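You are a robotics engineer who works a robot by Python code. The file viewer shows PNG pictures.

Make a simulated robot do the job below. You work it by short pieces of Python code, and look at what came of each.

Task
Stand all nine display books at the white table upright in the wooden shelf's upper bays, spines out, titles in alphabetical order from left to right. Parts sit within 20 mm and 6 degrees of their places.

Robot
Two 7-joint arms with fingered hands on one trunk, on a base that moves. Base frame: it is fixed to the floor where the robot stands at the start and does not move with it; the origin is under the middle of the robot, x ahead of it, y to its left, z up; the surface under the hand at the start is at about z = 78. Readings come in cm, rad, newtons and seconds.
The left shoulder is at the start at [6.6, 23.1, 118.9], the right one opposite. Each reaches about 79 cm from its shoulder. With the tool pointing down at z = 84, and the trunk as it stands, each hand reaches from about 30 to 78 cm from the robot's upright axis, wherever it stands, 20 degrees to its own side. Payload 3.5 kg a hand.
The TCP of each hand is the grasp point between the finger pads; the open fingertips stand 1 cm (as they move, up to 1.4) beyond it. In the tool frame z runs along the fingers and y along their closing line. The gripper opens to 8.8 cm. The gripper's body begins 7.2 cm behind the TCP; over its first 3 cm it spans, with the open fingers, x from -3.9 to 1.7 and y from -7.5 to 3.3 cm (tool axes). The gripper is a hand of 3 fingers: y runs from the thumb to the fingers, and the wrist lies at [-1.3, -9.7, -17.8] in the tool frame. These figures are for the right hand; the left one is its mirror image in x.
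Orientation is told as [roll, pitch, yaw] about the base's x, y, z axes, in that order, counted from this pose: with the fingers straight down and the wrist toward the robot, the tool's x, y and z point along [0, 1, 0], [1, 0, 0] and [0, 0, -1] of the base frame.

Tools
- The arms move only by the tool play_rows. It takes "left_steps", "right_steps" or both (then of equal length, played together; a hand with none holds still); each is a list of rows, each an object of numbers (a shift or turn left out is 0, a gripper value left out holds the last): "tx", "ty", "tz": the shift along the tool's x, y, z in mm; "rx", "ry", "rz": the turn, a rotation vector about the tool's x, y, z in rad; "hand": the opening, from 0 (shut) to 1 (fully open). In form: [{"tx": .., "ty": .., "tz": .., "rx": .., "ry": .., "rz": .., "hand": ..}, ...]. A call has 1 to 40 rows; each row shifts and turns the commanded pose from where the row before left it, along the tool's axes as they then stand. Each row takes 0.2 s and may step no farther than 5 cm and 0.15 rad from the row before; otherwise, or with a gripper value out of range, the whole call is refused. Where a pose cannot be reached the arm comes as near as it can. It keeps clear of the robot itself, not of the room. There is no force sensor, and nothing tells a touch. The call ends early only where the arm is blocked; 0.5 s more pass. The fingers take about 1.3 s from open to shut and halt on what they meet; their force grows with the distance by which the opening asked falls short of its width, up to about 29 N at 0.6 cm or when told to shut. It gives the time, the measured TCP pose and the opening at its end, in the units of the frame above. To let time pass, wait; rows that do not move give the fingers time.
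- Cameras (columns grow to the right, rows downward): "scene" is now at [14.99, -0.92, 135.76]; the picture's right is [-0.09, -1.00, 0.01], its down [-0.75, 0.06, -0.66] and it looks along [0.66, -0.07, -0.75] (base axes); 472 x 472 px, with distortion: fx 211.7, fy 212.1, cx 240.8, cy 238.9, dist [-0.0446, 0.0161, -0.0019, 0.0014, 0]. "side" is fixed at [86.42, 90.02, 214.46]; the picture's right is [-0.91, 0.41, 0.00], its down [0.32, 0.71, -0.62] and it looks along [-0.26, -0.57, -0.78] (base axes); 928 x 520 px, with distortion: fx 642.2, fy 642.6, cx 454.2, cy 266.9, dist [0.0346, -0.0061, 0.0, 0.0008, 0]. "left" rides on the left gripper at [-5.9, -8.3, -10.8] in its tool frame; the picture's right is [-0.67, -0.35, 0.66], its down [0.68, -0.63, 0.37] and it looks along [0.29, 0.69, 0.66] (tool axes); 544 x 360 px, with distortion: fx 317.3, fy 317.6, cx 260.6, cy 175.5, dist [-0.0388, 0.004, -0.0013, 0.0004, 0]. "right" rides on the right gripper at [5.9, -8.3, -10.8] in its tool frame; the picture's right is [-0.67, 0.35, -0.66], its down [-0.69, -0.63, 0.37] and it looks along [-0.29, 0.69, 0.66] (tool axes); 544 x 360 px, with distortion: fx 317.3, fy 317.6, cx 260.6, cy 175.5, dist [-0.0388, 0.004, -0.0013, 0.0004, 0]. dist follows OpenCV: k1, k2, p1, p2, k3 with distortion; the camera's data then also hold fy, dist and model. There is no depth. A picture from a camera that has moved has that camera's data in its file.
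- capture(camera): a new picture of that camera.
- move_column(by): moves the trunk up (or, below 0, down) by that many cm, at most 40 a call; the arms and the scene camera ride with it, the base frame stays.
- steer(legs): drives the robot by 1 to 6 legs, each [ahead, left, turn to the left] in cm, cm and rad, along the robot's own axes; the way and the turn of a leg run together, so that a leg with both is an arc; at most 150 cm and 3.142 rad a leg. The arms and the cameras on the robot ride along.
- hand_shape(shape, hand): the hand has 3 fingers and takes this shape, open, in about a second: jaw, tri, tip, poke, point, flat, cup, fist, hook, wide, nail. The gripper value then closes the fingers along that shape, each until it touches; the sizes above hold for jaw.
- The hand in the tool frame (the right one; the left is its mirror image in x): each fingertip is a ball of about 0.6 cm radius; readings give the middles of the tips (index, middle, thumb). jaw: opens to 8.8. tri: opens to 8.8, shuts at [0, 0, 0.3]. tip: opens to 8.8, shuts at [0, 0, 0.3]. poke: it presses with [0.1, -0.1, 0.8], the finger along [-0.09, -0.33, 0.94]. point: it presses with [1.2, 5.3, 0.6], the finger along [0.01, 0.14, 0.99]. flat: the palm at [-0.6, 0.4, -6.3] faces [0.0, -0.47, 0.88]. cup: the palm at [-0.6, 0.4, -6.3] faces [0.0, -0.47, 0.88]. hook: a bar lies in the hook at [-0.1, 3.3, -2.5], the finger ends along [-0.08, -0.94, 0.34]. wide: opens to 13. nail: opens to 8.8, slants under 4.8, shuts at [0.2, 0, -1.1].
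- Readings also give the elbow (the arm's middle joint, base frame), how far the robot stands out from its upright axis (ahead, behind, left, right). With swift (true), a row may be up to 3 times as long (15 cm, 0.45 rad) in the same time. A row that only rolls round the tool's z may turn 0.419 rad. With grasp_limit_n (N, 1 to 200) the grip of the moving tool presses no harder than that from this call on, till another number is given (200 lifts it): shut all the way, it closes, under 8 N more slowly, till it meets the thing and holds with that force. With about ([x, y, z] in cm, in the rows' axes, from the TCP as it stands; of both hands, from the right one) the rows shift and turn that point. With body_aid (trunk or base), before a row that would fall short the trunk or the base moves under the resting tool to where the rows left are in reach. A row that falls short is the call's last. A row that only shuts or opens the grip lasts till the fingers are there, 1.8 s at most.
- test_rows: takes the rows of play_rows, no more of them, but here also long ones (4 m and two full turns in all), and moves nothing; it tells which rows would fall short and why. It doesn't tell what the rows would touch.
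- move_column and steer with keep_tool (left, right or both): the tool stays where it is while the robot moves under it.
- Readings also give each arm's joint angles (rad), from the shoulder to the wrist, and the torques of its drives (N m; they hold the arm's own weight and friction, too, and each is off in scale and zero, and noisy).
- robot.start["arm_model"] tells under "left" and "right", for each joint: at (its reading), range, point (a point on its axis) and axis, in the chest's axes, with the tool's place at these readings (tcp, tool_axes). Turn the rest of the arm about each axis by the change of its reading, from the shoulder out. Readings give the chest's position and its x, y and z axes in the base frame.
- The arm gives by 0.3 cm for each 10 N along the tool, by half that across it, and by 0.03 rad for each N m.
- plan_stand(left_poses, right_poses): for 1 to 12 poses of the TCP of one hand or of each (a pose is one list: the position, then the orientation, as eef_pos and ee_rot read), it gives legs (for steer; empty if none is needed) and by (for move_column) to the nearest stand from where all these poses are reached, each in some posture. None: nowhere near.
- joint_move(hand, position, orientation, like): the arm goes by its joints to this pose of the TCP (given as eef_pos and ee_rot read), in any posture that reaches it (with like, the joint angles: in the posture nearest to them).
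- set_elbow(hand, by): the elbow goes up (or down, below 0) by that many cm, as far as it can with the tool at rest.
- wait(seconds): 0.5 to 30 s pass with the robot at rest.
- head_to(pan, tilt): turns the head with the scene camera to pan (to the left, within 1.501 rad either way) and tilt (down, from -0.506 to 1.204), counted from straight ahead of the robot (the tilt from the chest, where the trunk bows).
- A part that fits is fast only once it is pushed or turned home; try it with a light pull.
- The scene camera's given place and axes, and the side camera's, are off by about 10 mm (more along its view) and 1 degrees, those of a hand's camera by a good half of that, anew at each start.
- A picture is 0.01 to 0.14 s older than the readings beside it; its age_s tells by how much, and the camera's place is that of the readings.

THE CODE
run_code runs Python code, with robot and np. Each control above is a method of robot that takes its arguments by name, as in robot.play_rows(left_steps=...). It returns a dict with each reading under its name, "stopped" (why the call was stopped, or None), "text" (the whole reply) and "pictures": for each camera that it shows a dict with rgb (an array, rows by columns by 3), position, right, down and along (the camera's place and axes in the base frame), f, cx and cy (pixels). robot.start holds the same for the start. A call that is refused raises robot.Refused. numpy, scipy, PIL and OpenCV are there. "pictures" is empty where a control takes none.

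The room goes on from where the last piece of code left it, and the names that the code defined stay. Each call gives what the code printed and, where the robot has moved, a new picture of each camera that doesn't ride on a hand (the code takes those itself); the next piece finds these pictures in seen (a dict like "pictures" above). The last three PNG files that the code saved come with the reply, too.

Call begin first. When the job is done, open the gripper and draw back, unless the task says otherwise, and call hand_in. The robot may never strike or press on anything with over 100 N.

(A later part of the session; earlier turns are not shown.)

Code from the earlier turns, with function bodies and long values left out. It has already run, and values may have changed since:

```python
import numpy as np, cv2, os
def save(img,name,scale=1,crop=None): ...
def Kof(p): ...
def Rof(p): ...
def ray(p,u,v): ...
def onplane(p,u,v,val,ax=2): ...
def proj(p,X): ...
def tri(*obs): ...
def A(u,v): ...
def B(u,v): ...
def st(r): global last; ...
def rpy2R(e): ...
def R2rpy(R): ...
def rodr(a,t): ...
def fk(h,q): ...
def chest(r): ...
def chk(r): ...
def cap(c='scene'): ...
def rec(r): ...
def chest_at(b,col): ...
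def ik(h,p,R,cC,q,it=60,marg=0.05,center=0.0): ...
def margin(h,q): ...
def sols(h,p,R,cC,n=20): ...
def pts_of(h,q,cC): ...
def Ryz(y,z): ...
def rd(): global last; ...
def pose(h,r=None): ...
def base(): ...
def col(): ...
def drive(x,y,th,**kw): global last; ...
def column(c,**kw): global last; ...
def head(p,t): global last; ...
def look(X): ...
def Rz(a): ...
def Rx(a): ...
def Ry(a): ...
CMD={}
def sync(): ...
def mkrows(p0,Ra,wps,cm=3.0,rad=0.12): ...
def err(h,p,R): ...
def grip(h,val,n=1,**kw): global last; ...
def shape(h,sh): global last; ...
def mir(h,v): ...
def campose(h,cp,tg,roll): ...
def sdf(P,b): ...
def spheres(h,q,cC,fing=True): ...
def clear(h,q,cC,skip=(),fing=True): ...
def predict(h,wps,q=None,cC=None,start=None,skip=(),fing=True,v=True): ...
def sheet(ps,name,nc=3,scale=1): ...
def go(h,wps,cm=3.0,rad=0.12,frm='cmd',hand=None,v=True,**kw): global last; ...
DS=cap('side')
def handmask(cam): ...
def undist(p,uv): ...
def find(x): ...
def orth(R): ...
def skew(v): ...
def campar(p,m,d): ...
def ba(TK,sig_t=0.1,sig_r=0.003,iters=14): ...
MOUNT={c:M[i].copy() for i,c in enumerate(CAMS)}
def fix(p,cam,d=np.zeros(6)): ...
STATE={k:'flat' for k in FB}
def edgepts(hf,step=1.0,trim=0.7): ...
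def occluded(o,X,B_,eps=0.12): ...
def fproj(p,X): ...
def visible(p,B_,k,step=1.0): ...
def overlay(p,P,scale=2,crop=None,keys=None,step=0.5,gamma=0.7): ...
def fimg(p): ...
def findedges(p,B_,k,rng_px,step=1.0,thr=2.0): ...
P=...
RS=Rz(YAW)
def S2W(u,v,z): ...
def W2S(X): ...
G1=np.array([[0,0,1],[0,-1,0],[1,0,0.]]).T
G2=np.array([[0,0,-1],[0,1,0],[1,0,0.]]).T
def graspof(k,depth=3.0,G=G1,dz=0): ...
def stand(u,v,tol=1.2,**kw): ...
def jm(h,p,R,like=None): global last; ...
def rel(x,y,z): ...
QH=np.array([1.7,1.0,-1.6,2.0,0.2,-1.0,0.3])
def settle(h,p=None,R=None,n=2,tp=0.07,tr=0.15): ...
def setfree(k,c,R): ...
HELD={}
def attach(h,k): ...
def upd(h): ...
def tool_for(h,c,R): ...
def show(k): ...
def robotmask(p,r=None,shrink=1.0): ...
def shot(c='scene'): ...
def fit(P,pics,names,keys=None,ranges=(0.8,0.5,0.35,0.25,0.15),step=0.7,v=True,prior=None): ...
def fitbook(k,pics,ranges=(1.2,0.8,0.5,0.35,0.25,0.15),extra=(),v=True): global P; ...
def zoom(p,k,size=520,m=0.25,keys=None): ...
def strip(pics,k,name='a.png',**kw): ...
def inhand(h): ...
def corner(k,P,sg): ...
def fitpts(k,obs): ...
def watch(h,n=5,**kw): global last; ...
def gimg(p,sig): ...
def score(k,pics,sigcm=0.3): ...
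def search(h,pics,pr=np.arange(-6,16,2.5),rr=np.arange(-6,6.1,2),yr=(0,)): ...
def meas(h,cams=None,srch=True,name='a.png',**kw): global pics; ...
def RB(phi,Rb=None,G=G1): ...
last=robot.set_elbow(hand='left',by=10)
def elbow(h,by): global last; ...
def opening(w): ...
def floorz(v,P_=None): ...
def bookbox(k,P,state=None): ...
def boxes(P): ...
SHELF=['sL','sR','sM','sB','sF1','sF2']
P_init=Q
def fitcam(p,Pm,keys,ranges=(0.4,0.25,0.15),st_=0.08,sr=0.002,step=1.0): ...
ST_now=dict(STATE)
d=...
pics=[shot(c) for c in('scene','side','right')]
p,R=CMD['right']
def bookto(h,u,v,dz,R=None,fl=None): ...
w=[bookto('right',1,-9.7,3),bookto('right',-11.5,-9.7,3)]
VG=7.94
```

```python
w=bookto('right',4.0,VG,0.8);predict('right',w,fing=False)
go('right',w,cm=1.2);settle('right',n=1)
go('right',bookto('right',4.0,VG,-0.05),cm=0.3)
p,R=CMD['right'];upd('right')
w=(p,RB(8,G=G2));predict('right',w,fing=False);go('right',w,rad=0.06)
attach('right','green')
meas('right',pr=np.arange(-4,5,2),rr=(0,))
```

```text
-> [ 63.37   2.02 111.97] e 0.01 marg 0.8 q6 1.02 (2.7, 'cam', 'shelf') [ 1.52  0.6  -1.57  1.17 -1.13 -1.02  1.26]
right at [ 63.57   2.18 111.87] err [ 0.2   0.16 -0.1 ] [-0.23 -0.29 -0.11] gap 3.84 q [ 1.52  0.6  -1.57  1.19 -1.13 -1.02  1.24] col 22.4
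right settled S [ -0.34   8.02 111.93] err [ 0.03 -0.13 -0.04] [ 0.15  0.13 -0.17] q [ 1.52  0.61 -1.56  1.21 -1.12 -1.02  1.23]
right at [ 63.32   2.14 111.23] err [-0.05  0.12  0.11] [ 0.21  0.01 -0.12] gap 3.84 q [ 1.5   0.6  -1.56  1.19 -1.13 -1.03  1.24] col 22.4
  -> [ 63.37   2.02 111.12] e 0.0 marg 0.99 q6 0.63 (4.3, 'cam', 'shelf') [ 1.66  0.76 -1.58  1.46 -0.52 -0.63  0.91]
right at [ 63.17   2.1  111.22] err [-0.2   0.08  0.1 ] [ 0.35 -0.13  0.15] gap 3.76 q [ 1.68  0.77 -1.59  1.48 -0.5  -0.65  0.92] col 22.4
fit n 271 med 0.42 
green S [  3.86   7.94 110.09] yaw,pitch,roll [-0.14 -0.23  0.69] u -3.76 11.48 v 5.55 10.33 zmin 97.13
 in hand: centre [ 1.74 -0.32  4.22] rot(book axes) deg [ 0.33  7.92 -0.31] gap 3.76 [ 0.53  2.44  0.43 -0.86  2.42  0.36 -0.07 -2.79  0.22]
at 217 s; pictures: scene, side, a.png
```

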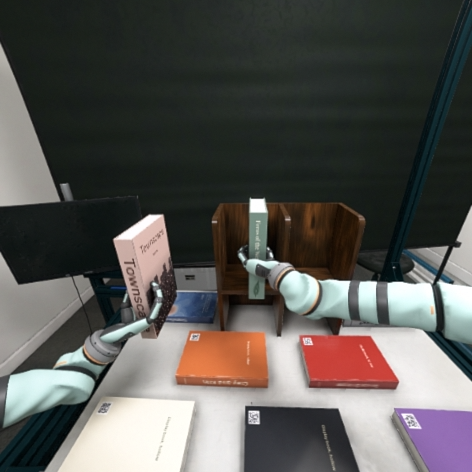

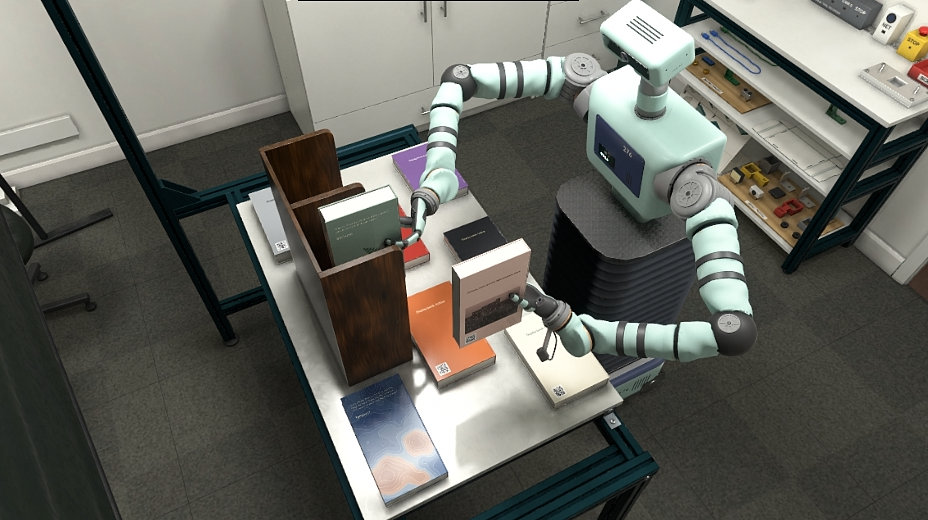

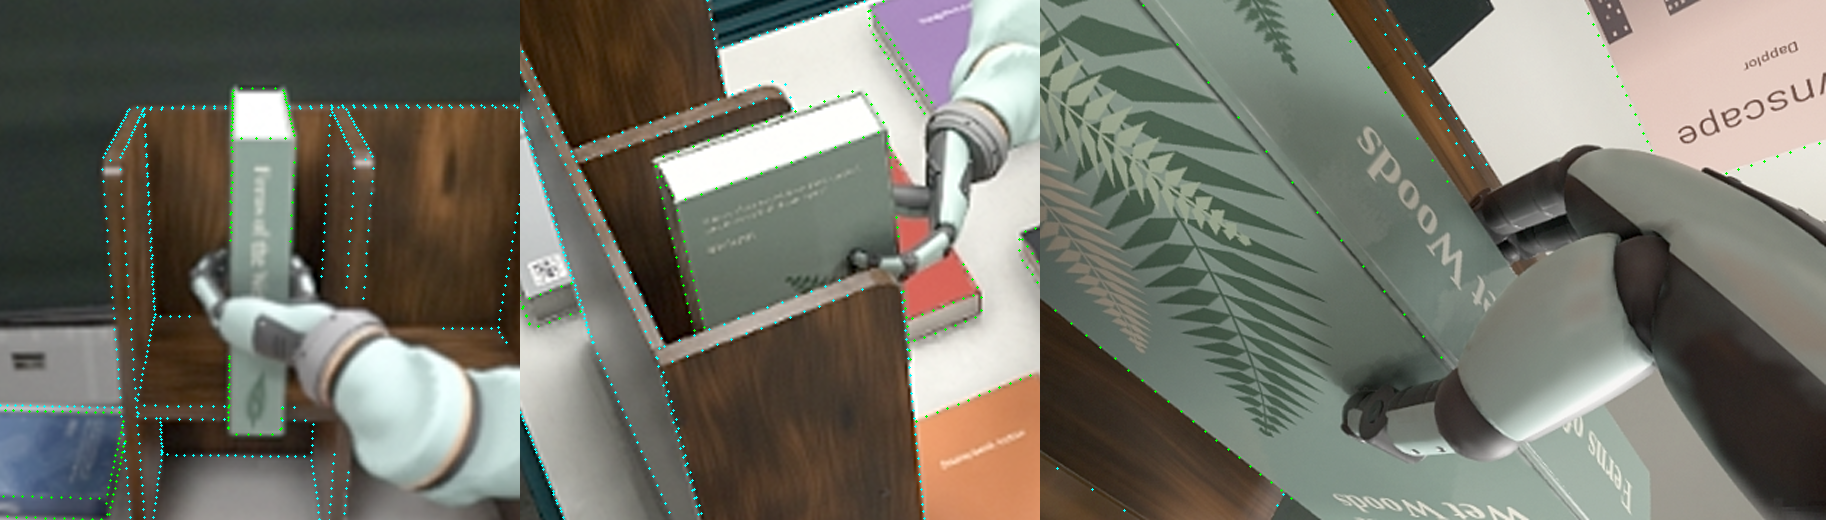

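```python
CMD['right']=pose('right');p,R=CMD['right']
go('right',(p+RS@[3.95,0,0.0],Rz(np.radians(0.1))@Rx(-np.radians(0.5))@R),cm=0.6)
meas('right',srch=False,name=None)
grip('right',opening(5.8),2)
p,R=CMD['right'];go('right',(p+RS@[-10,0,0],R),cm=1.0)
del HELD['right'];STATE['green']='up';P['green.pitch']=P['green.roll']=0
pics=[shot(c) for c in('scene','side','right')];fitbook('green',pics,ranges=(0.5,0.3,0.15));strip(pics,'green')
```

```text
right at [ 67.15   2.1  111.23] err [ 0.03 -0.17  0.01] [-0.02  0.03 -0.1 ] gap 3.75 q [ 1.67  0.68 -1.57  1.25 -0.71 -0.51  1.05] col 22.4
fit n 231 med 0.37 
green S [  7.78   7.87 110.14] yaw,pitch,roll [-0.01 -0.31  0.35] u 0.15 15.42 v 5.58 10.17 zmin 97.18
 in hand: centre [ 1.69 -0.2   4.17] rot(book axes) deg [ 0.51  7.78 -0.19] gap 3.75 [ 0.53  2.44  0.43 -0.86  2.42  0.36  0.   -2.78  0.26]
right gap 5.87 [ 0.52  3.45  0.27 -0.88  3.5   0.28 -0.01 -3.68  0.29] None
right at [ 57.3    1.56 111.3 ] err [ 0.17 -0.28  0.08] [-0.02  0.15 -0.1 ] gap 5.87 q [ 1.71  0.87 -1.63  1.78 -0.3  -0.85  0.81] col 22.4
fit n 227 med 0.4 
green S [  7.73   7.88 110.07] yaw,pitch,roll [-0.31  0.    0.  ] u 0.15 15.31 v 5.63 10.14 zmin 97.16
at 223 s; pictures: scene, side, a.png
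```

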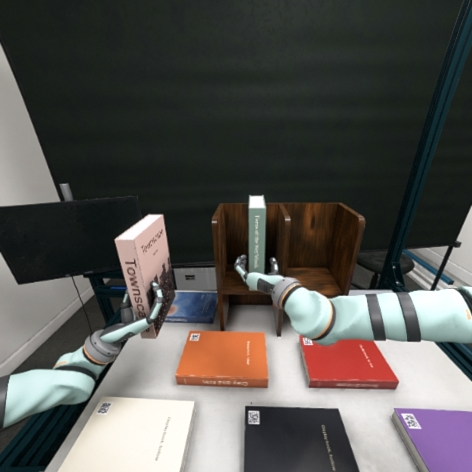

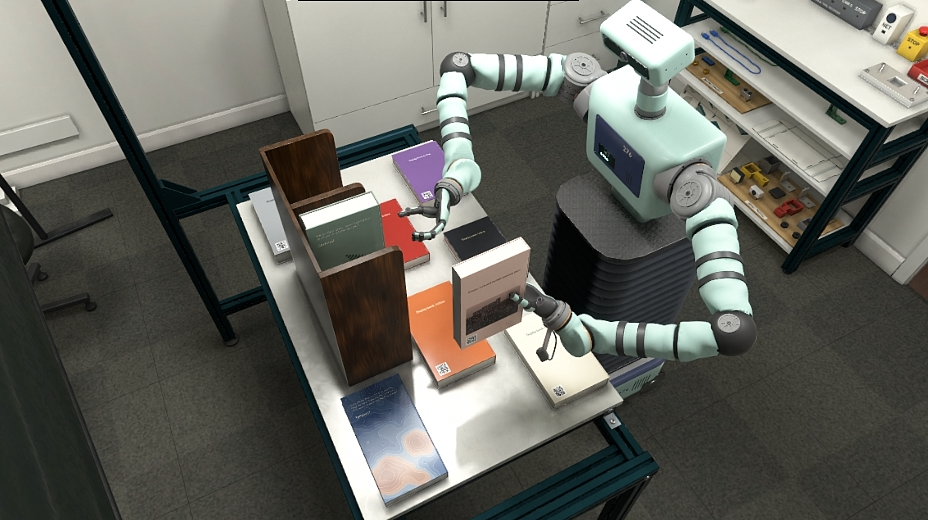

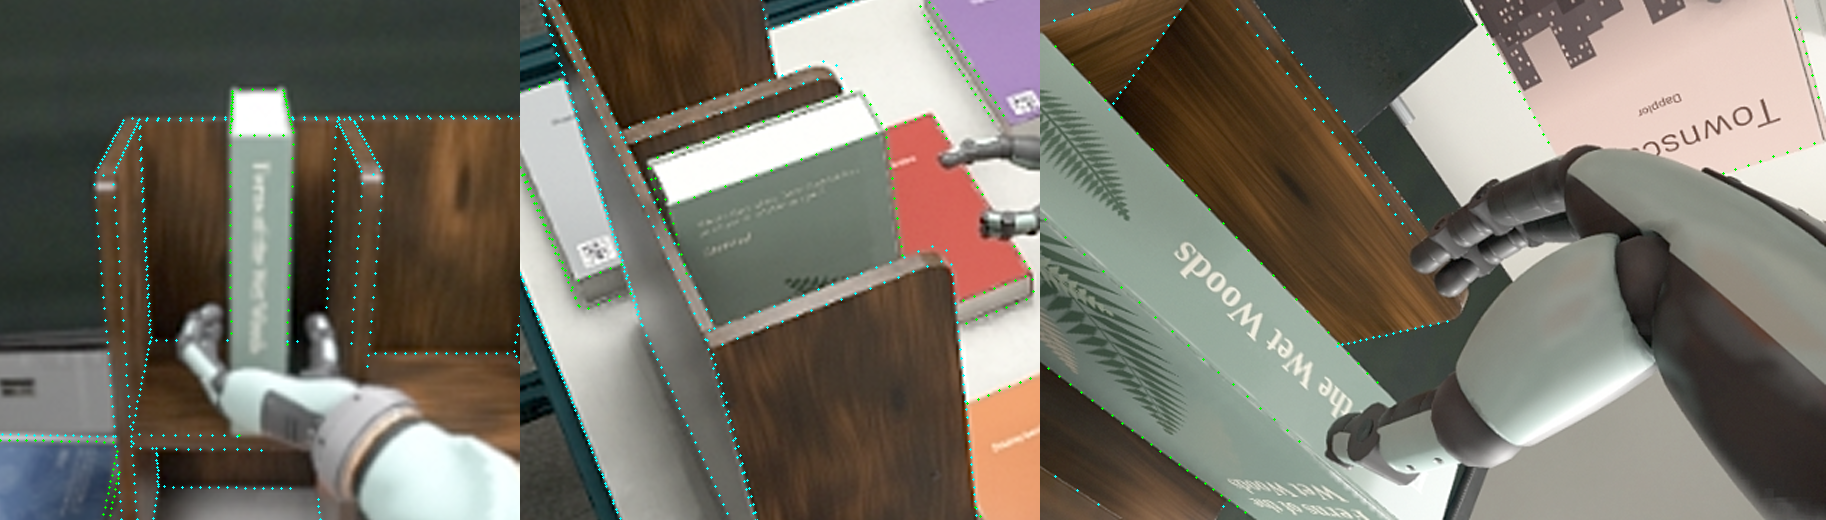

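```python
def park(h,z=114):
    sg=1 if h=='left' else -1;R=Rz(sg*0.25)@RB(0,G=G1 if h=='left' else G2);w=(rel(55,sg*27,z),R);go(h,w,cm=4)
    if last[h+'_elbow'][2]<116:elbow(h,120-last[h+'_elbow'][2])
park('right')
meas('left',srch=False,name=None)
stand(-71,-19);upd('left');show('pink')
VP=-16.7
w=[bookto('left',-12,VP+10,2),bookto('left',-9.2,VP,1.2)];predict('left',w+[bookto('left',2.6,VP,0.6)],fing=False)
```

```text
right at [ 48.37 -25.31 114.19] err [-0.01 -0.03  0.19] [-0.08  0.47 -0.31] gap 5.87 q [ 1.61  1.74 -1.61  2.31 -0.27 -0.66  0.78] col 22.4
fit n 332 med 0.39 
pink S [-12.8   31.9  111.12] yaw,pitch,roll [-0.5   0.59 -0.31] u -20.31 -5.28 v 30.05 33.75 zmin 99.03
 in hand: centre [-3.22  0.02  2.67] rot(book axes) deg [-2.29 48.39  1.91] gap 2.73 [-0.49  1.93  0.28  0.87  1.92  0.33 -0.08 -2.17  0.27]
stand [-70.69 -18.19] 0.048
pink S [-12.31   4.77 111.08] yaw,pitch,roll [-0.22  0.53 -0.31] u -19.8 -4.82 v 2.95 6.58 zmin 99.0
  -> [ 48.22 -13.44 109.94] e 0.0 marg 0.34 q6 0.95 (10.4, 'wrist', 'books') [ 0.93  1.   -1.13  1.87  1.07  0.95 -2.67]
  -> [ 51.45 -23.31 109.14] e 0.0 marg 0.21 q6 0.87 (9.6, 'wrist', 'books') [ 1.02  0.68 -1.14  1.66  1.15  0.87 -2.79]
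  -> [ 63.24 -22.79 108.54] e 0.01 marg 0.36 q6 0.91 (1.7, 'cam', 'shelf') [ 1.27  0.48 -1.29  0.98  0.91  1.05 -2.33]
at 228 s; pictures: scene, side
```

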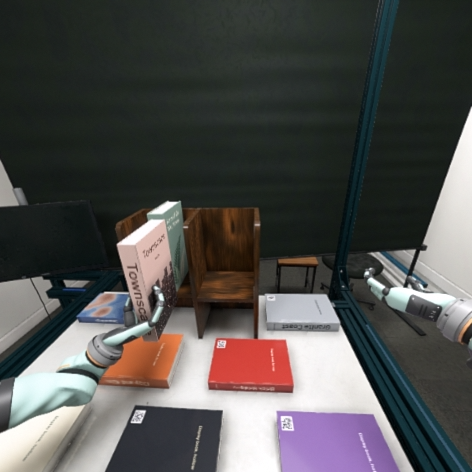

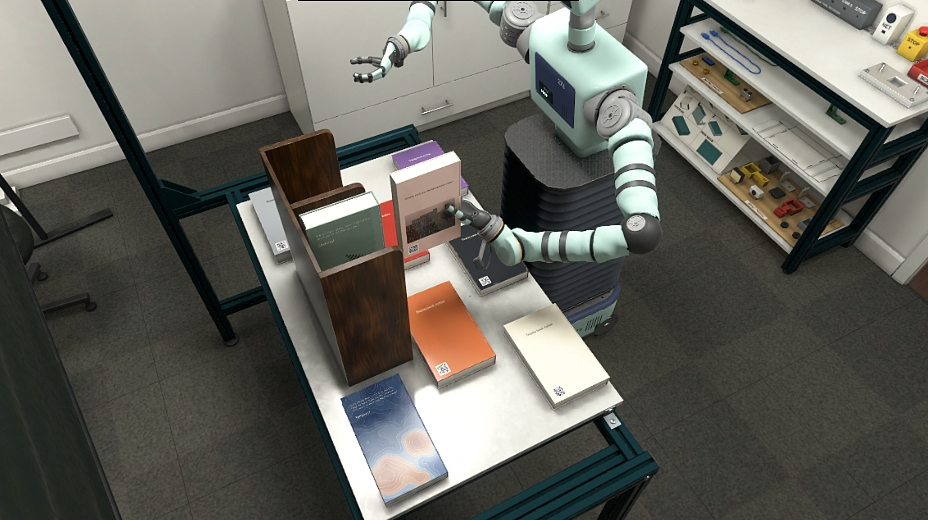

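```python
go('left',[bookto('left',-12,VP+10,2),bookto('left',-9.2,VP+0.6,1.2)],cm=1.5);settle('left',n=1)
look(S2W(0,VP,108));meas('left',srch=False,name=None)
go('left',bookto('left',2.3,VP+0.5,0.6),cm=1.0);settle('left',n=1)
meas('left',srch=False)
```

```text
left at [ 51.35 -22.64 109.09] err [-0.08  0.07 -0.05] [ 0.19  0.3  -0.11] gap 2.78 q [ 1.02  0.72 -1.12  1.72  1.19  0.84 -2.81] col 22.3
left settled S [-13.41 -16.01 109.1 ] err [-0.04  0.03 -0.04] [-0.15  0.   -0.13] q [ 1.02  0.72 -1.12  1.71  1.18  0.85 -2.8 ]
fit n 265 med 0.41 
pink S [ -9.06 -15.95 109.02] yaw,pitch,roll [ 0.44  0.04 -0.13] u -16.46 -1.66 v -17.75 -14.14 zmin 97.0
 in hand: centre [-3.32 -0.09  2.83] rot(book axes) deg [-2.03 48.42  2.43] gap 2.78 [-0.49  1.93  0.28  0.87  1.92  0.33 -0.11 -2.15  0.29]
left at [ 62.79 -22.43 108.57] err [ 0.05 -0.06  0.09] [-0.13 -0.09  0.43] gap 2.79 q [ 1.25  0.54 -1.24  1.1   0.93  1.   -2.36] col 22.3
left settled S [ -1.85 -16.23 108.53] err [ 0.21 -0.03  0.05] [-0.19  0.14 -0.07] q [ 1.28  0.55 -1.29  1.1   0.96  1.02 -2.37]
fit n 231 med 0.41 
pink S [  2.34 -16.09 108.38] yaw,pitch,roll [0.56 0.01 0.17] u -5.05 9.74 v -17.91 -14.26 zmin 96.37
 in hand: centre [-3.23 -0.24  2.67] rot(book axes) deg [-1.43 48.3   2.88] gap 2.78 [-0.49  1.93  0.28  0.87  1.92  0.33 -0.11 -2.15  0.29]
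at 237 s; pictures: scene, side, a.png
```

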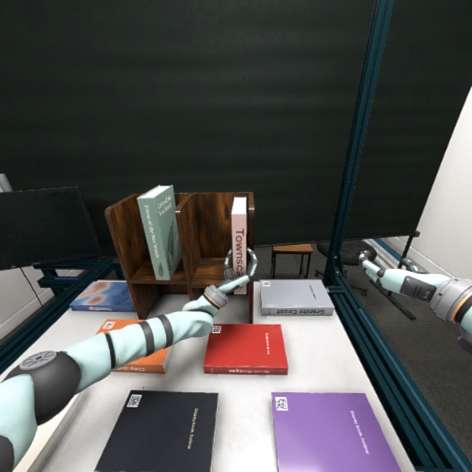

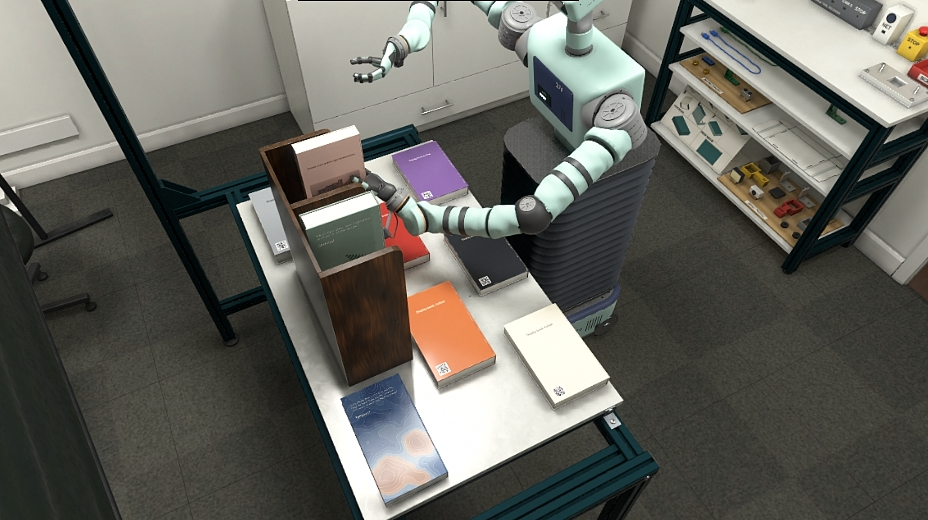

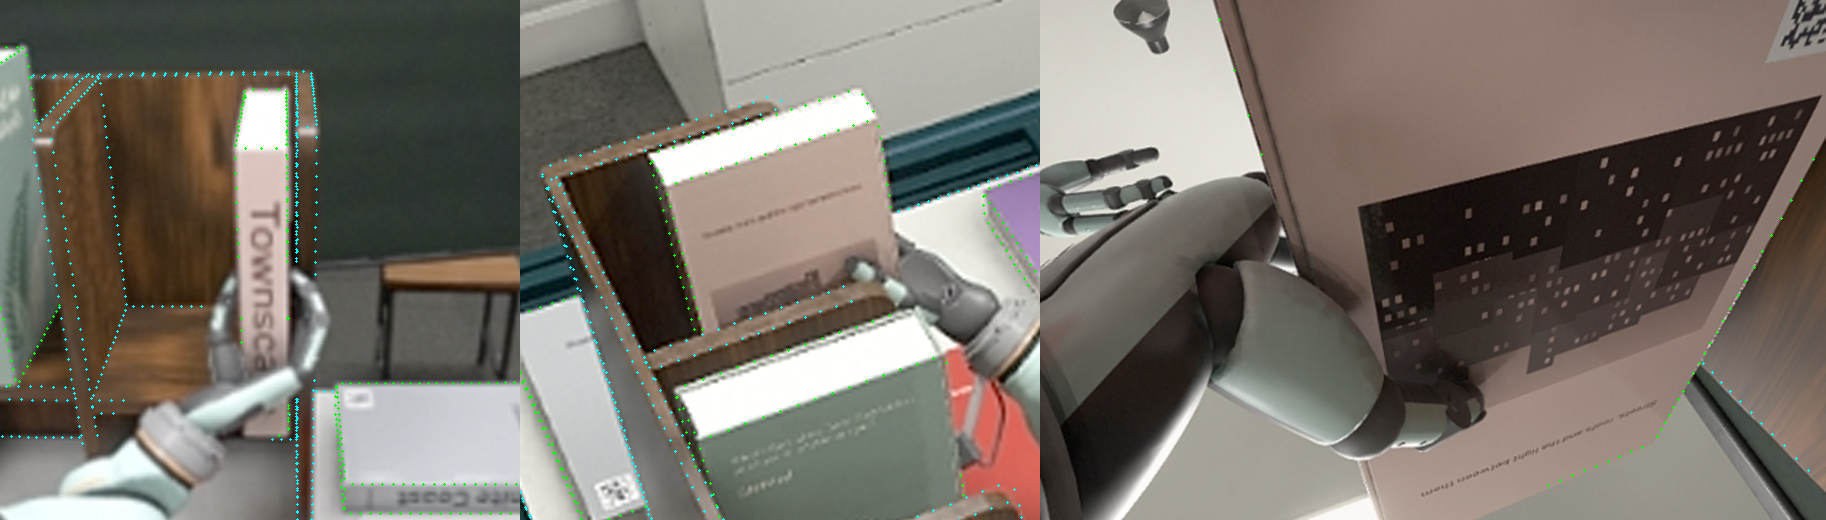

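```python
def setdown(h,u,v):
    CMD[h]=pose(h);k=HELD[h][0]
    go(h,[bookto(h,u,v,0.25)],cm=0.3,v=False);settle(h,n=1)
    go(h,[bookto(h,u,v,-0.08)],cm=0.2,v=False);upd(h);show(k)
def release(h,back=7,ease=7):
    k=HELD[h][0];upd(h);p,R=CMD[h]
    if ease:go(h,(p,RS@Ry(np.radians(ease))@RS.T@R),rad=0.04,v=False)
    grip(h,opening(P[k+'.T']+1.7),2)
    p,R=CMD[h];go(h,(p+RS@[-back,0,0],R),cm=0.9)
    del HELD[h];STATE[k]='up';P[k+'.pitch']=P[k+'.roll']=0
def check(k,h='left',cams=None,ranges=(0.6,0.4,0.25,0.15),name='a.png'):
    global pics
    pics=[shot(c) for c in(cams or('scene','side',h))];fitbook(k,pics,ranges=ranges)
    if name:strip(pics,k,name)
setdown('left',2.35,-16.78)
release('left');check('pink')
```

```text
left settled S [ -1.82 -16.79 108.18] err [ 0.02  0.09 -0.02] [-0.24 -0.1  -0.31] q [ 1.28  0.52 -1.3   1.06  0.94  1.04 -2.34]
pink S [  2.38 -16.72 107.78] yaw,pitch,roll [-0.31 -0.14 -0.24] u -5.04 9.8 v -18.52 -14.91 zmin 95.75
left gap 5.25 [-0.46  3.07  0.38  0.96  3.06  0.36  0.02 -3.25  0.27] None
left at [ 55.8  -23.09 107.82] err [-0.19  0.26 -0.05] [-0.21  0.07 -0.19] gap 5.25 q [ 1.1   0.68 -1.15  1.57  1.24  0.8  -2.64] col 22.3
fit n 328 med 0.33 
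pink S [  2.39 -16.83 107.8 ] yaw,pitch,roll [-0.27  0.    0.  ] u -5.0 9.77 v -18.58 -15.08 zmin 95.8
at 244 s; pictures: scene, side, a.png
```

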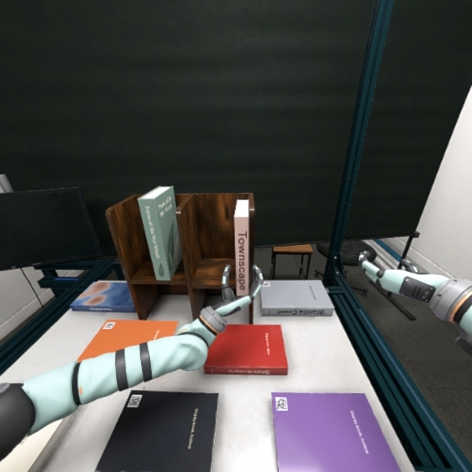

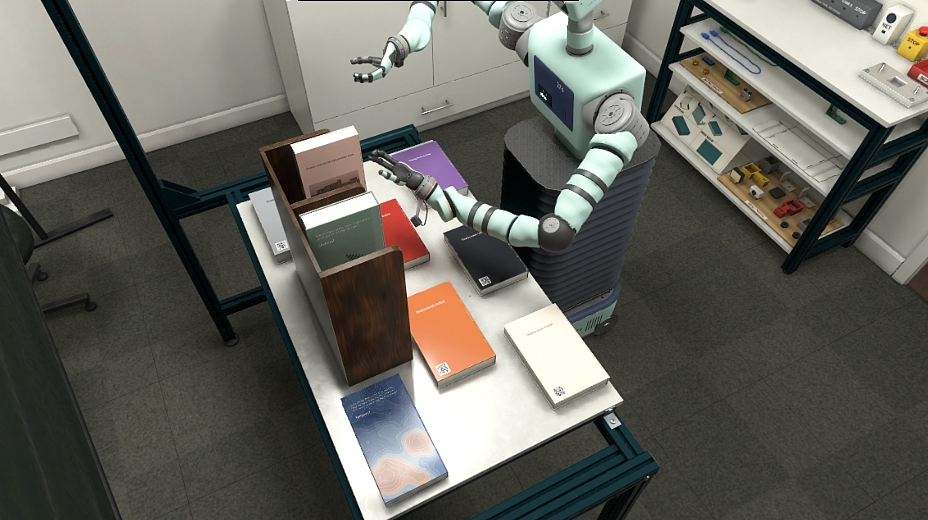

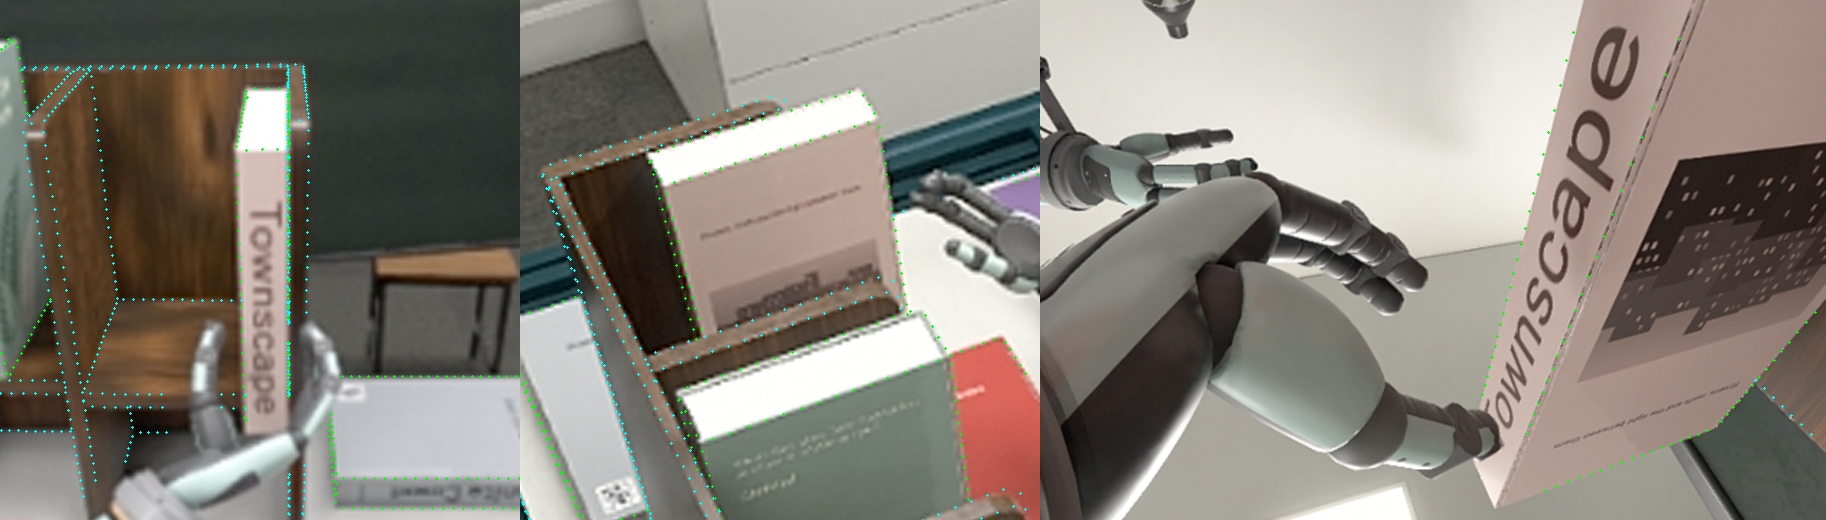

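```python
def pushin(h,k,uend=0.25,zh=5.5,phi=5,dv=0,pred=True):
    c,R,hf=bookbox(k,P);sp=W2S(c-R[:,0]*hf[0]);z=floorz(sp[1])+zh;Rt=RB(phi,G=G1 if h=='left' else G2)
    uend=min(uend,15.67-0.1-2*hf[0]);vc=W2S(c)[1]
    w0=(S2W(sp[0]-3.2,sp[1]+dv,z),Rt);w1=(S2W(uend-0.95,vc+dv,z),Rt)
    if pred:predict(h,[w0,w1],fing=False)
    go(h,w0,cm=1.5,hand=opening(0.7),v=False);grip(h,opening(0.7),2);settle(h,n=1)
    go(h,(S2W(sp[0]-1.3,sp[1]+dv,z),Rt),cm=0.8,v=False)
    go(h,w1,cm=0.5)
    go(h,(S2W(-8,vc,z+1),Rt),cm=1.5,v=False)
    d=RS@[uend-sp[0],0,0];P[k+'.x']+=d[0];P[k+'.y']+=d[1]
pushin('left','pink');check('pink')
```

```text
-> [ 56.64 -23.24 101.3 ] e 0.02 marg 0.06 q6 0.64 (9.5, 'cam', 'books') [ 1.32  0.78 -1.4   1.76  2.26  0.79 -2.92]
  -> [ 64.12 -22.95 101.3 ] e 0.01 marg 0.2 q6 0.52 (6.2, 'palm', 'shelf') [ 1.33  0.65 -1.32  1.39  2.15  0.52 -2.66]
left gap 0.66 [-0.45  0.94  0.42  0.95  0.94  0.44  0.02 -0.99  0.19] None
left settled S [ -8.13 -16.77 101.35] err [0.06 0.03 0.05] [ 0.39  0.25 -0.28] q [ 1.3   0.79 -1.37  1.77  2.28  0.78 -2.96]
left at [ 64.15 -22.99 101.15] err [ 0.03 -0.04 -0.15] [ 0.22  0.13 -0.33] gap 0.66 q [ 1.42  0.68 -1.45  1.42  2.13  0.6  -2.57] col 22.3
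fit n 249 med 0.22 
pink S [  7.95 -16.52 107.8 ] yaw,pitch,roll [0.91 0.   0.  ] u 0.54 15.35 v -18.36 -14.69 zmin 95.8
at 252 s; pictures: scene, side, a.png
```

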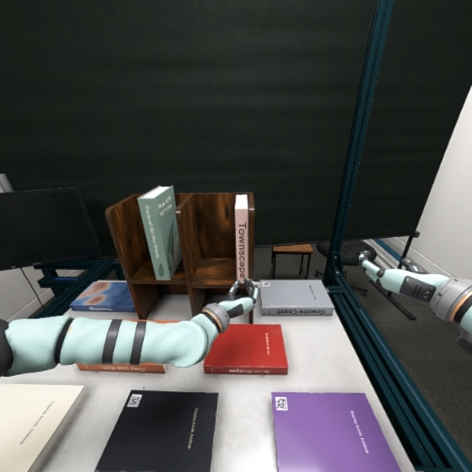

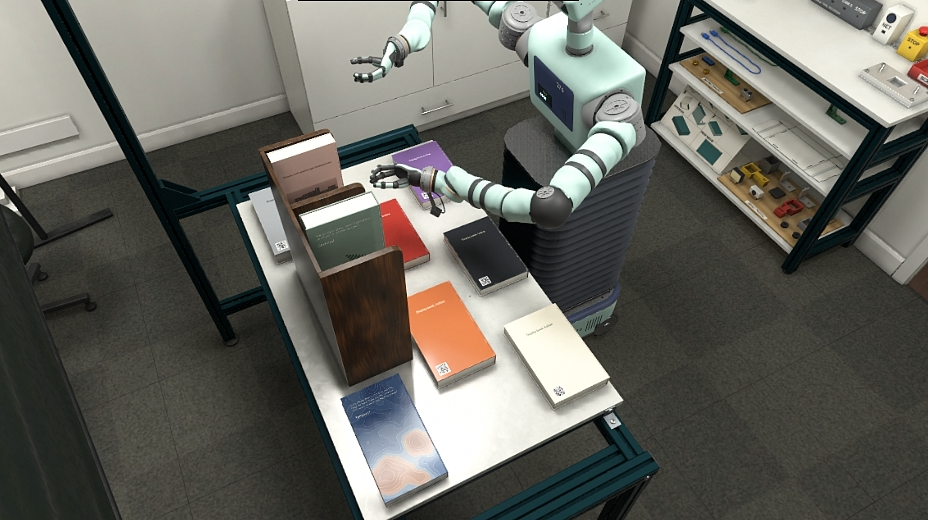

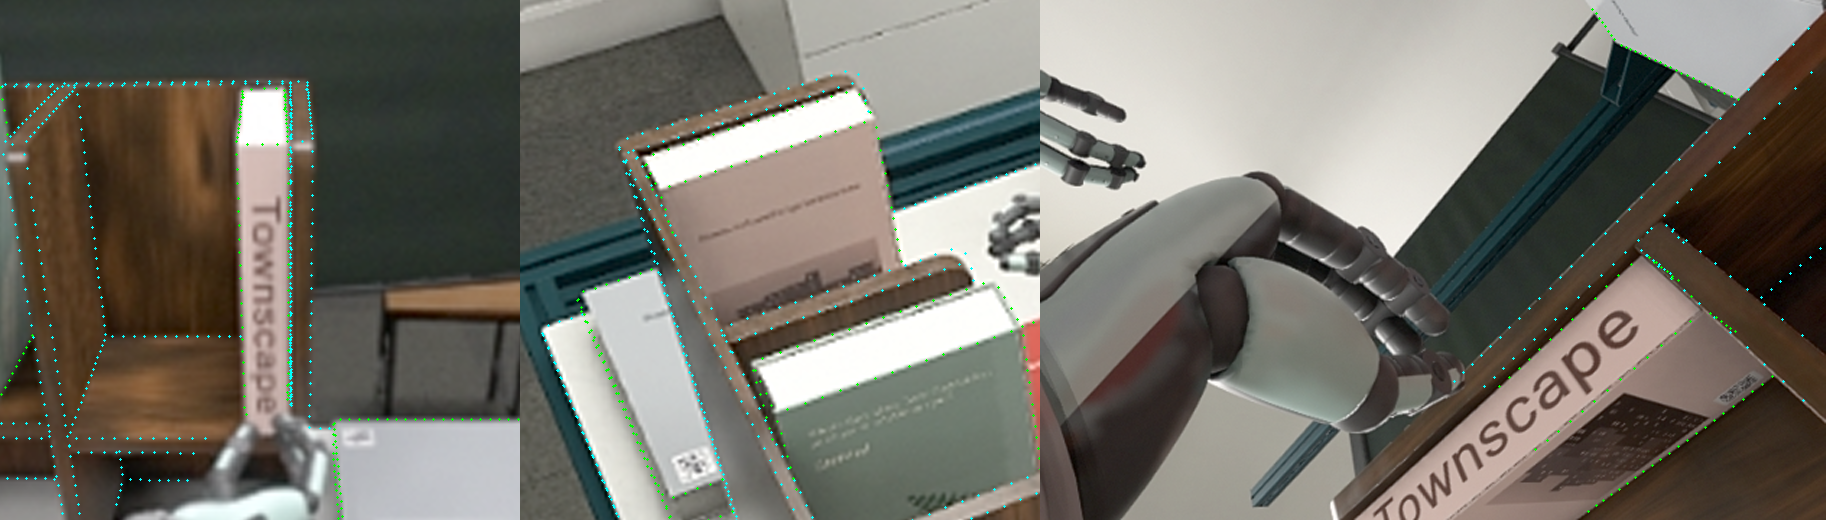

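```python
go('left',(S2W(-15,-12,108),RB(15)),cm=3)
stand(-88,-33)
p=rel(54,25,112);R=Rz(0.1)@RB(20);q,e=ik('left',p,R,chest(last),QH);print(q,e);jm('left',p,R,q)
def RD(h,yaw=0,tilt=90): return Rz(np.radians(yaw))@RB(-tilt,G=G1 if h=='left' else G2)
cC=chest(last)
for q in sols('right',S2W(-26.5,-35,82.5),RD('right'),cC,12):print(q,round(margin('right',q),2),pts_of('right',q,cC)[3])
_=predict('right',[(S2W(-30,-42,100),RD('right',0,60)),(S2W(-26.5,-35,88),RD('right')),(S2W(-26.5,-35,82.5),RD('right')),(S2W(-33,-35,82.5),RD('right'))],fing=False)
```

```text
left at [ 49.67 -18.83 108.14] err [ 0.04 -0.08  0.14] [0.06 0.04 0.24] gap 0.74 q [ 1.43  1.05 -1.53  2.15  2.09  1.07 -3.  ] col 22.3
stand [-87.74 -32.84] 0.042
[ 1.11  1.6  -1.28  2.21 -0.99 -0.85  1.12] 0.00033989648248308773
jm left err [ 0.1  -0.07 -0.05] [-0.02  0.11  0.12] q [ 1.03  1.6  -1.19  2.23 -0.97 -0.83  1.09] el [-7.7, 10.22, 117.13]
[ 1.55  0.29 -1.75  0.46 -0.85  1.2   1.36] 0.43 [ 15.55 -62.03 109.36]
[ 1.4   0.26 -1.05  0.46 -1.66  1.37  1.43] 0.42 [ 14.87 -62.41 106.59]
[ 1.29  0.09 -0.1   0.45  1.42 -1.64 -0.87] 0.42 [ 13.58 -60.1  104.11]
  -> [ 35.95 -49.37 100.  ] e 0.02 marg 0.06 q6 0.16 (22.1, 'cam', 'books') [ 2.34  0.8  -2.5   1.69  0.67  0.3   0.6 ]
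  -> [ 39.14 -42.23  88.  ] e 0.02 marg 0.06 q6 0.45 (11.4, 'palm', 'books') [ 1.86  0.29 -2.51  0.67  0.06  1.14  1.18]
  -> [ 39.14 -42.23  82.5 ] e 0.01 marg 0.05 q6 1.15 (5.9, 'palm', 'books') [ 1.69  0.2  -2.51  0.45  0.04  1.19  1.16]
  -> [ 32.65 -42.51  82.5 ] e 0.01 marg 0.11 q6 0.72 (5.9, 'palm', 'books') [ 1.89  0.4  -2.42  1.14  0.19  0.72  1.15]
at 260 s; pictures: scene, side
```

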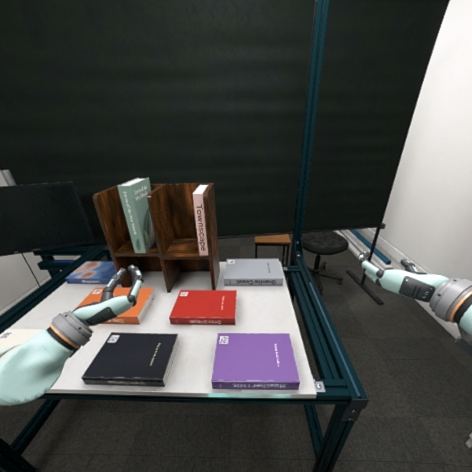

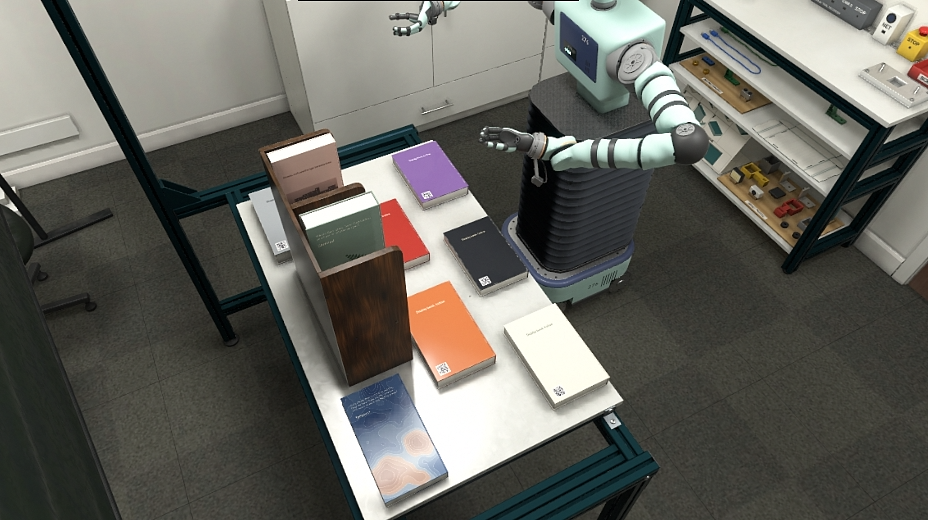

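```python
stand(-78,-31)
cC=chest(last);p=S2W(-27,-35,98);R=RD('right')
q,e=ik('right',p,R,cC,[1.3,0.75,-1.22,1.34,-1.6,1.03,1.83]);print(q,e,pts_of('right',q,cC)[3])
grip('right',1.0)
jm('right',p,R,q);look(S2W(-30,-35,80))
zt=P['tz']+P['purple.T']
go('right',(S2W(-27,-35,zt+2),R),cm=2);settle('right')
for dz in(1.3,1.0,0.8,0.6,0.4):
    go('right',(S2W(-27,-35,zt+dz),R),cm=0.5,v=False)
    print(dz,round(pose('right')[0][2]-zt,2),np.degrees(err('right',*CMD['right'])[1]),np.array(last['right_fingertips']).ravel(),np.array(last['right_joint torques']))
check('purple','right')
```

```text
stand [-78.62 -31.07] 0.054
[ 1.51  0.85 -1.19  1.54 -1.56  1.24  2.14] 0.00047562321794195083 [ 23.61 -75.23 115.19]
right gap 8.15 [ 0.44  4.86  0.26 -0.97  4.88  0.25 -0.02 -4.94  0.08] None
jm right err [-0.05  0.11 -0.01] [-0.12  0.05  0.26] q [ 1.52  0.85 -1.2   1.55 -1.54  1.23  2.15] el [23.69, -75.42, 115.75]
right at [ 38.52 -42.39  83.41] err [-0.12 -0.14  0.02] [-0.12  0.11  0.26] gap 8.15 q [ 1.29  0.72 -1.28  1.43 -1.61  1.02  2.06] col 22.3
right settled S [-26.96 -34.93  83.27] err [ 0.04  0.07 -0.12] [ 0.3  -0.27 -0.25] q [ 1.28  0.73 -1.27  1.43 -1.61  1.01  2.06]
1.3 1.2 [ 0.3  -0.27 -0.25] [ 0.44  4.86  0.26 -0.97  4.88  0.25 -0.02 -4.94  0.08] [18.68  3.27  3.9   0.53  0.19 -0.3  -0.16]
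1.0 1.02 [ 0.36 -0.44 -0.26] [ 0.44  4.86  0.26 -0.87  4.91  0.34 -0.02 -4.94  0.08] [17.04  3.59  3.36  0.75  0.16 -0.07 -0.17]
0.8 0.97 [ 0.76 -0.43 -0.31] [ 0.44  4.86  0.26 -0.87  4.91  0.34 -0.02 -4.94  0.08] [15.12  3.14  2.32  0.48 -0.05 -0.15 -0.23]
0.6 0.92 [ 1.   -0.65 -0.09] [ 0.44  4.86  0.26 -0.87  4.91  0.34 -0.02 -4.94  0.08] [13.47  2.48  1.68 -0.89 -0.29 -0.17 -0.21]
0.4 0.87 [ 1.06 -0.58  0.08] [ 0.44  4.86  0.26 -0.87  4.91  0.34 -0.02 -4.94  0.08] [12.3   2.05  1.2  -1.06 -0.41 -0.23 -0.25]
fit n 287 med 0.37 
purple S [-30.66 -34.94  79.68] yaw,pitch,roll [-0.  0. 90.] u -38.13 -23.19 v -46.25 -23.63 zmin 77.97
at 278 s; pictures: scene, side, a.png
```

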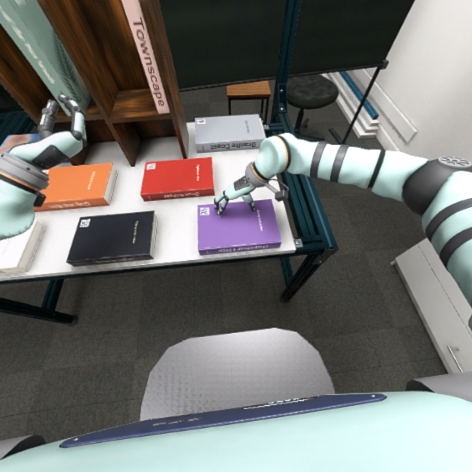

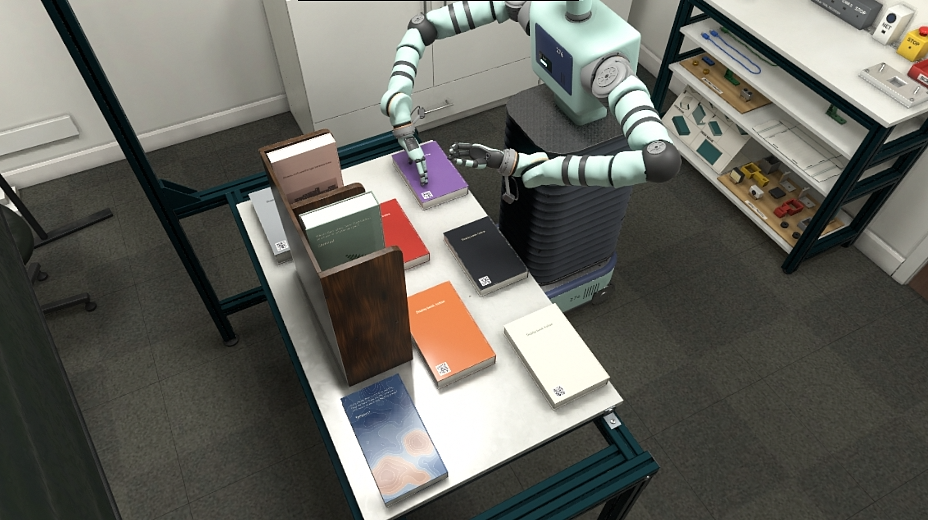

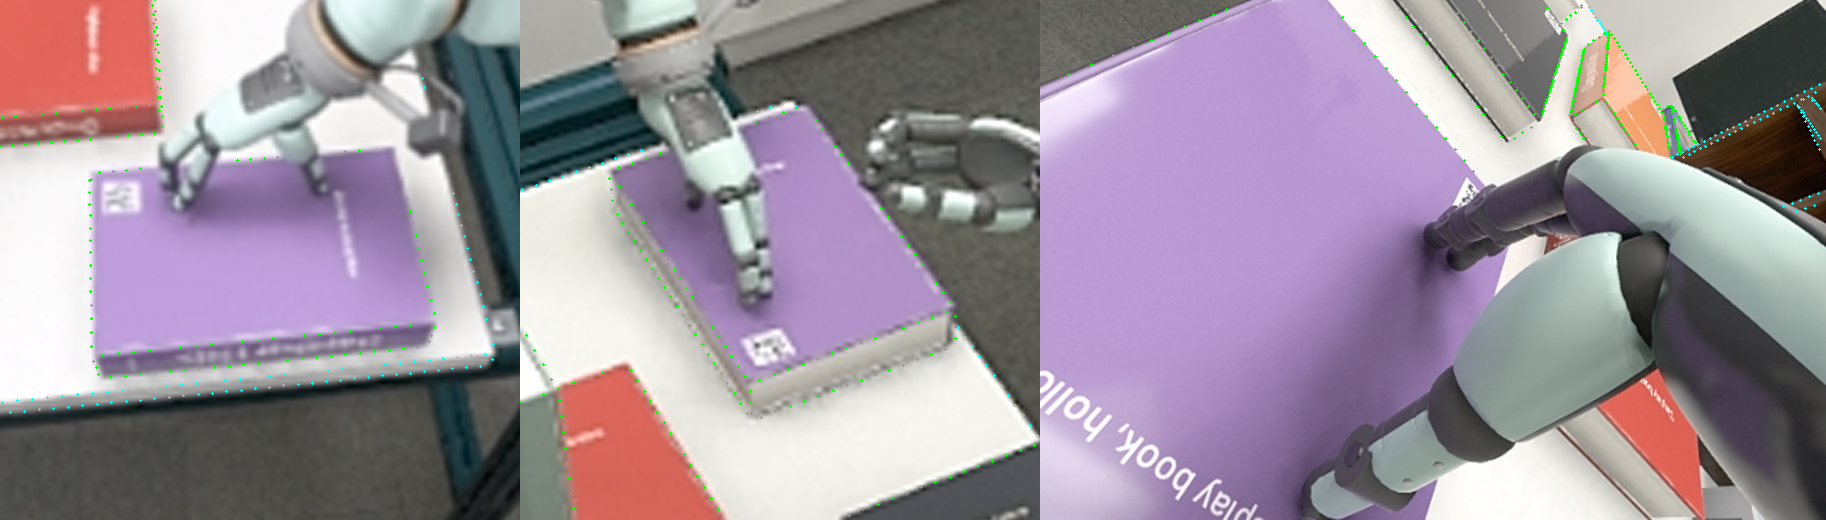

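```python
def shift(k,du,dv=0): d=RS@[du,dv,0];P[k+'.x']+=d[0];P[k+'.y']+=d[1]
go('right',(S2W(-30,-35,zt+0.45),R),cm=0.5);print(np.array(last['right_fingertips']).ravel(),np.array(last['right_joint torques']))
def searchflat(k,pics,dus=np.arange(-2,2.1,0.5),dvs=(-1,0,1),yaws=(-6,-3,0,3,6)):
    x0,y0,a0=P[k+'.x'],P[k+'.y'],P[k+'.yaw'];best=(-1,)
    for du in dus:
        for dv in dvs:
            for a in yaws:
                d=RS@[du,dv,0];P.update({k+'.x':x0+d[0],k+'.y':y0+d[1],k+'.yaw':a0+np.radians(a)});best=max(best,(score(k,pics),P[k+'.x'],P[k+'.y'],P[k+'.yaw']))
    P.update({k+'.x':best[1],k+'.y':best[2],k+'.yaw':best[3]})
def checkflat(k,cams=('scene','side'),name='a.png',**kw):
    global pics
    pics=[shot(c) for c in cams];searchflat(k,pics,**kw);fitbook(k,pics,ranges=(0.7,0.4,0.25,0.15))
    if name:strip(pics,k,name)
shift('purple',-1.5);checkflat('purple',('scene','side','right'),dvs=(0,))
```

```text
right at [ 36.05 -42.27  82.4 ] err [0.41 0.11 0.56] [ 1.07 -0.82 -0.26] gap 7.7 q [ 1.24  0.77 -1.28  1.56 -1.67  0.94  2.17] col 22.3
[ 0.44  4.86  0.26 -0.82  5.18  0.36  0.09 -4.62  0.14] [ 8.94  2.53 -0.21  0.38 -0.05  1.76 -0.27]
fit n 280 med 0.81 
purple S [-30.74 -34.91  79.68] yaw,pitch,roll [ 0.07  0.   90.  ] u -38.23 -23.26 v -46.23 -23.59 zmin 77.97
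at 282 s; pictures: scene, side, a.png
```

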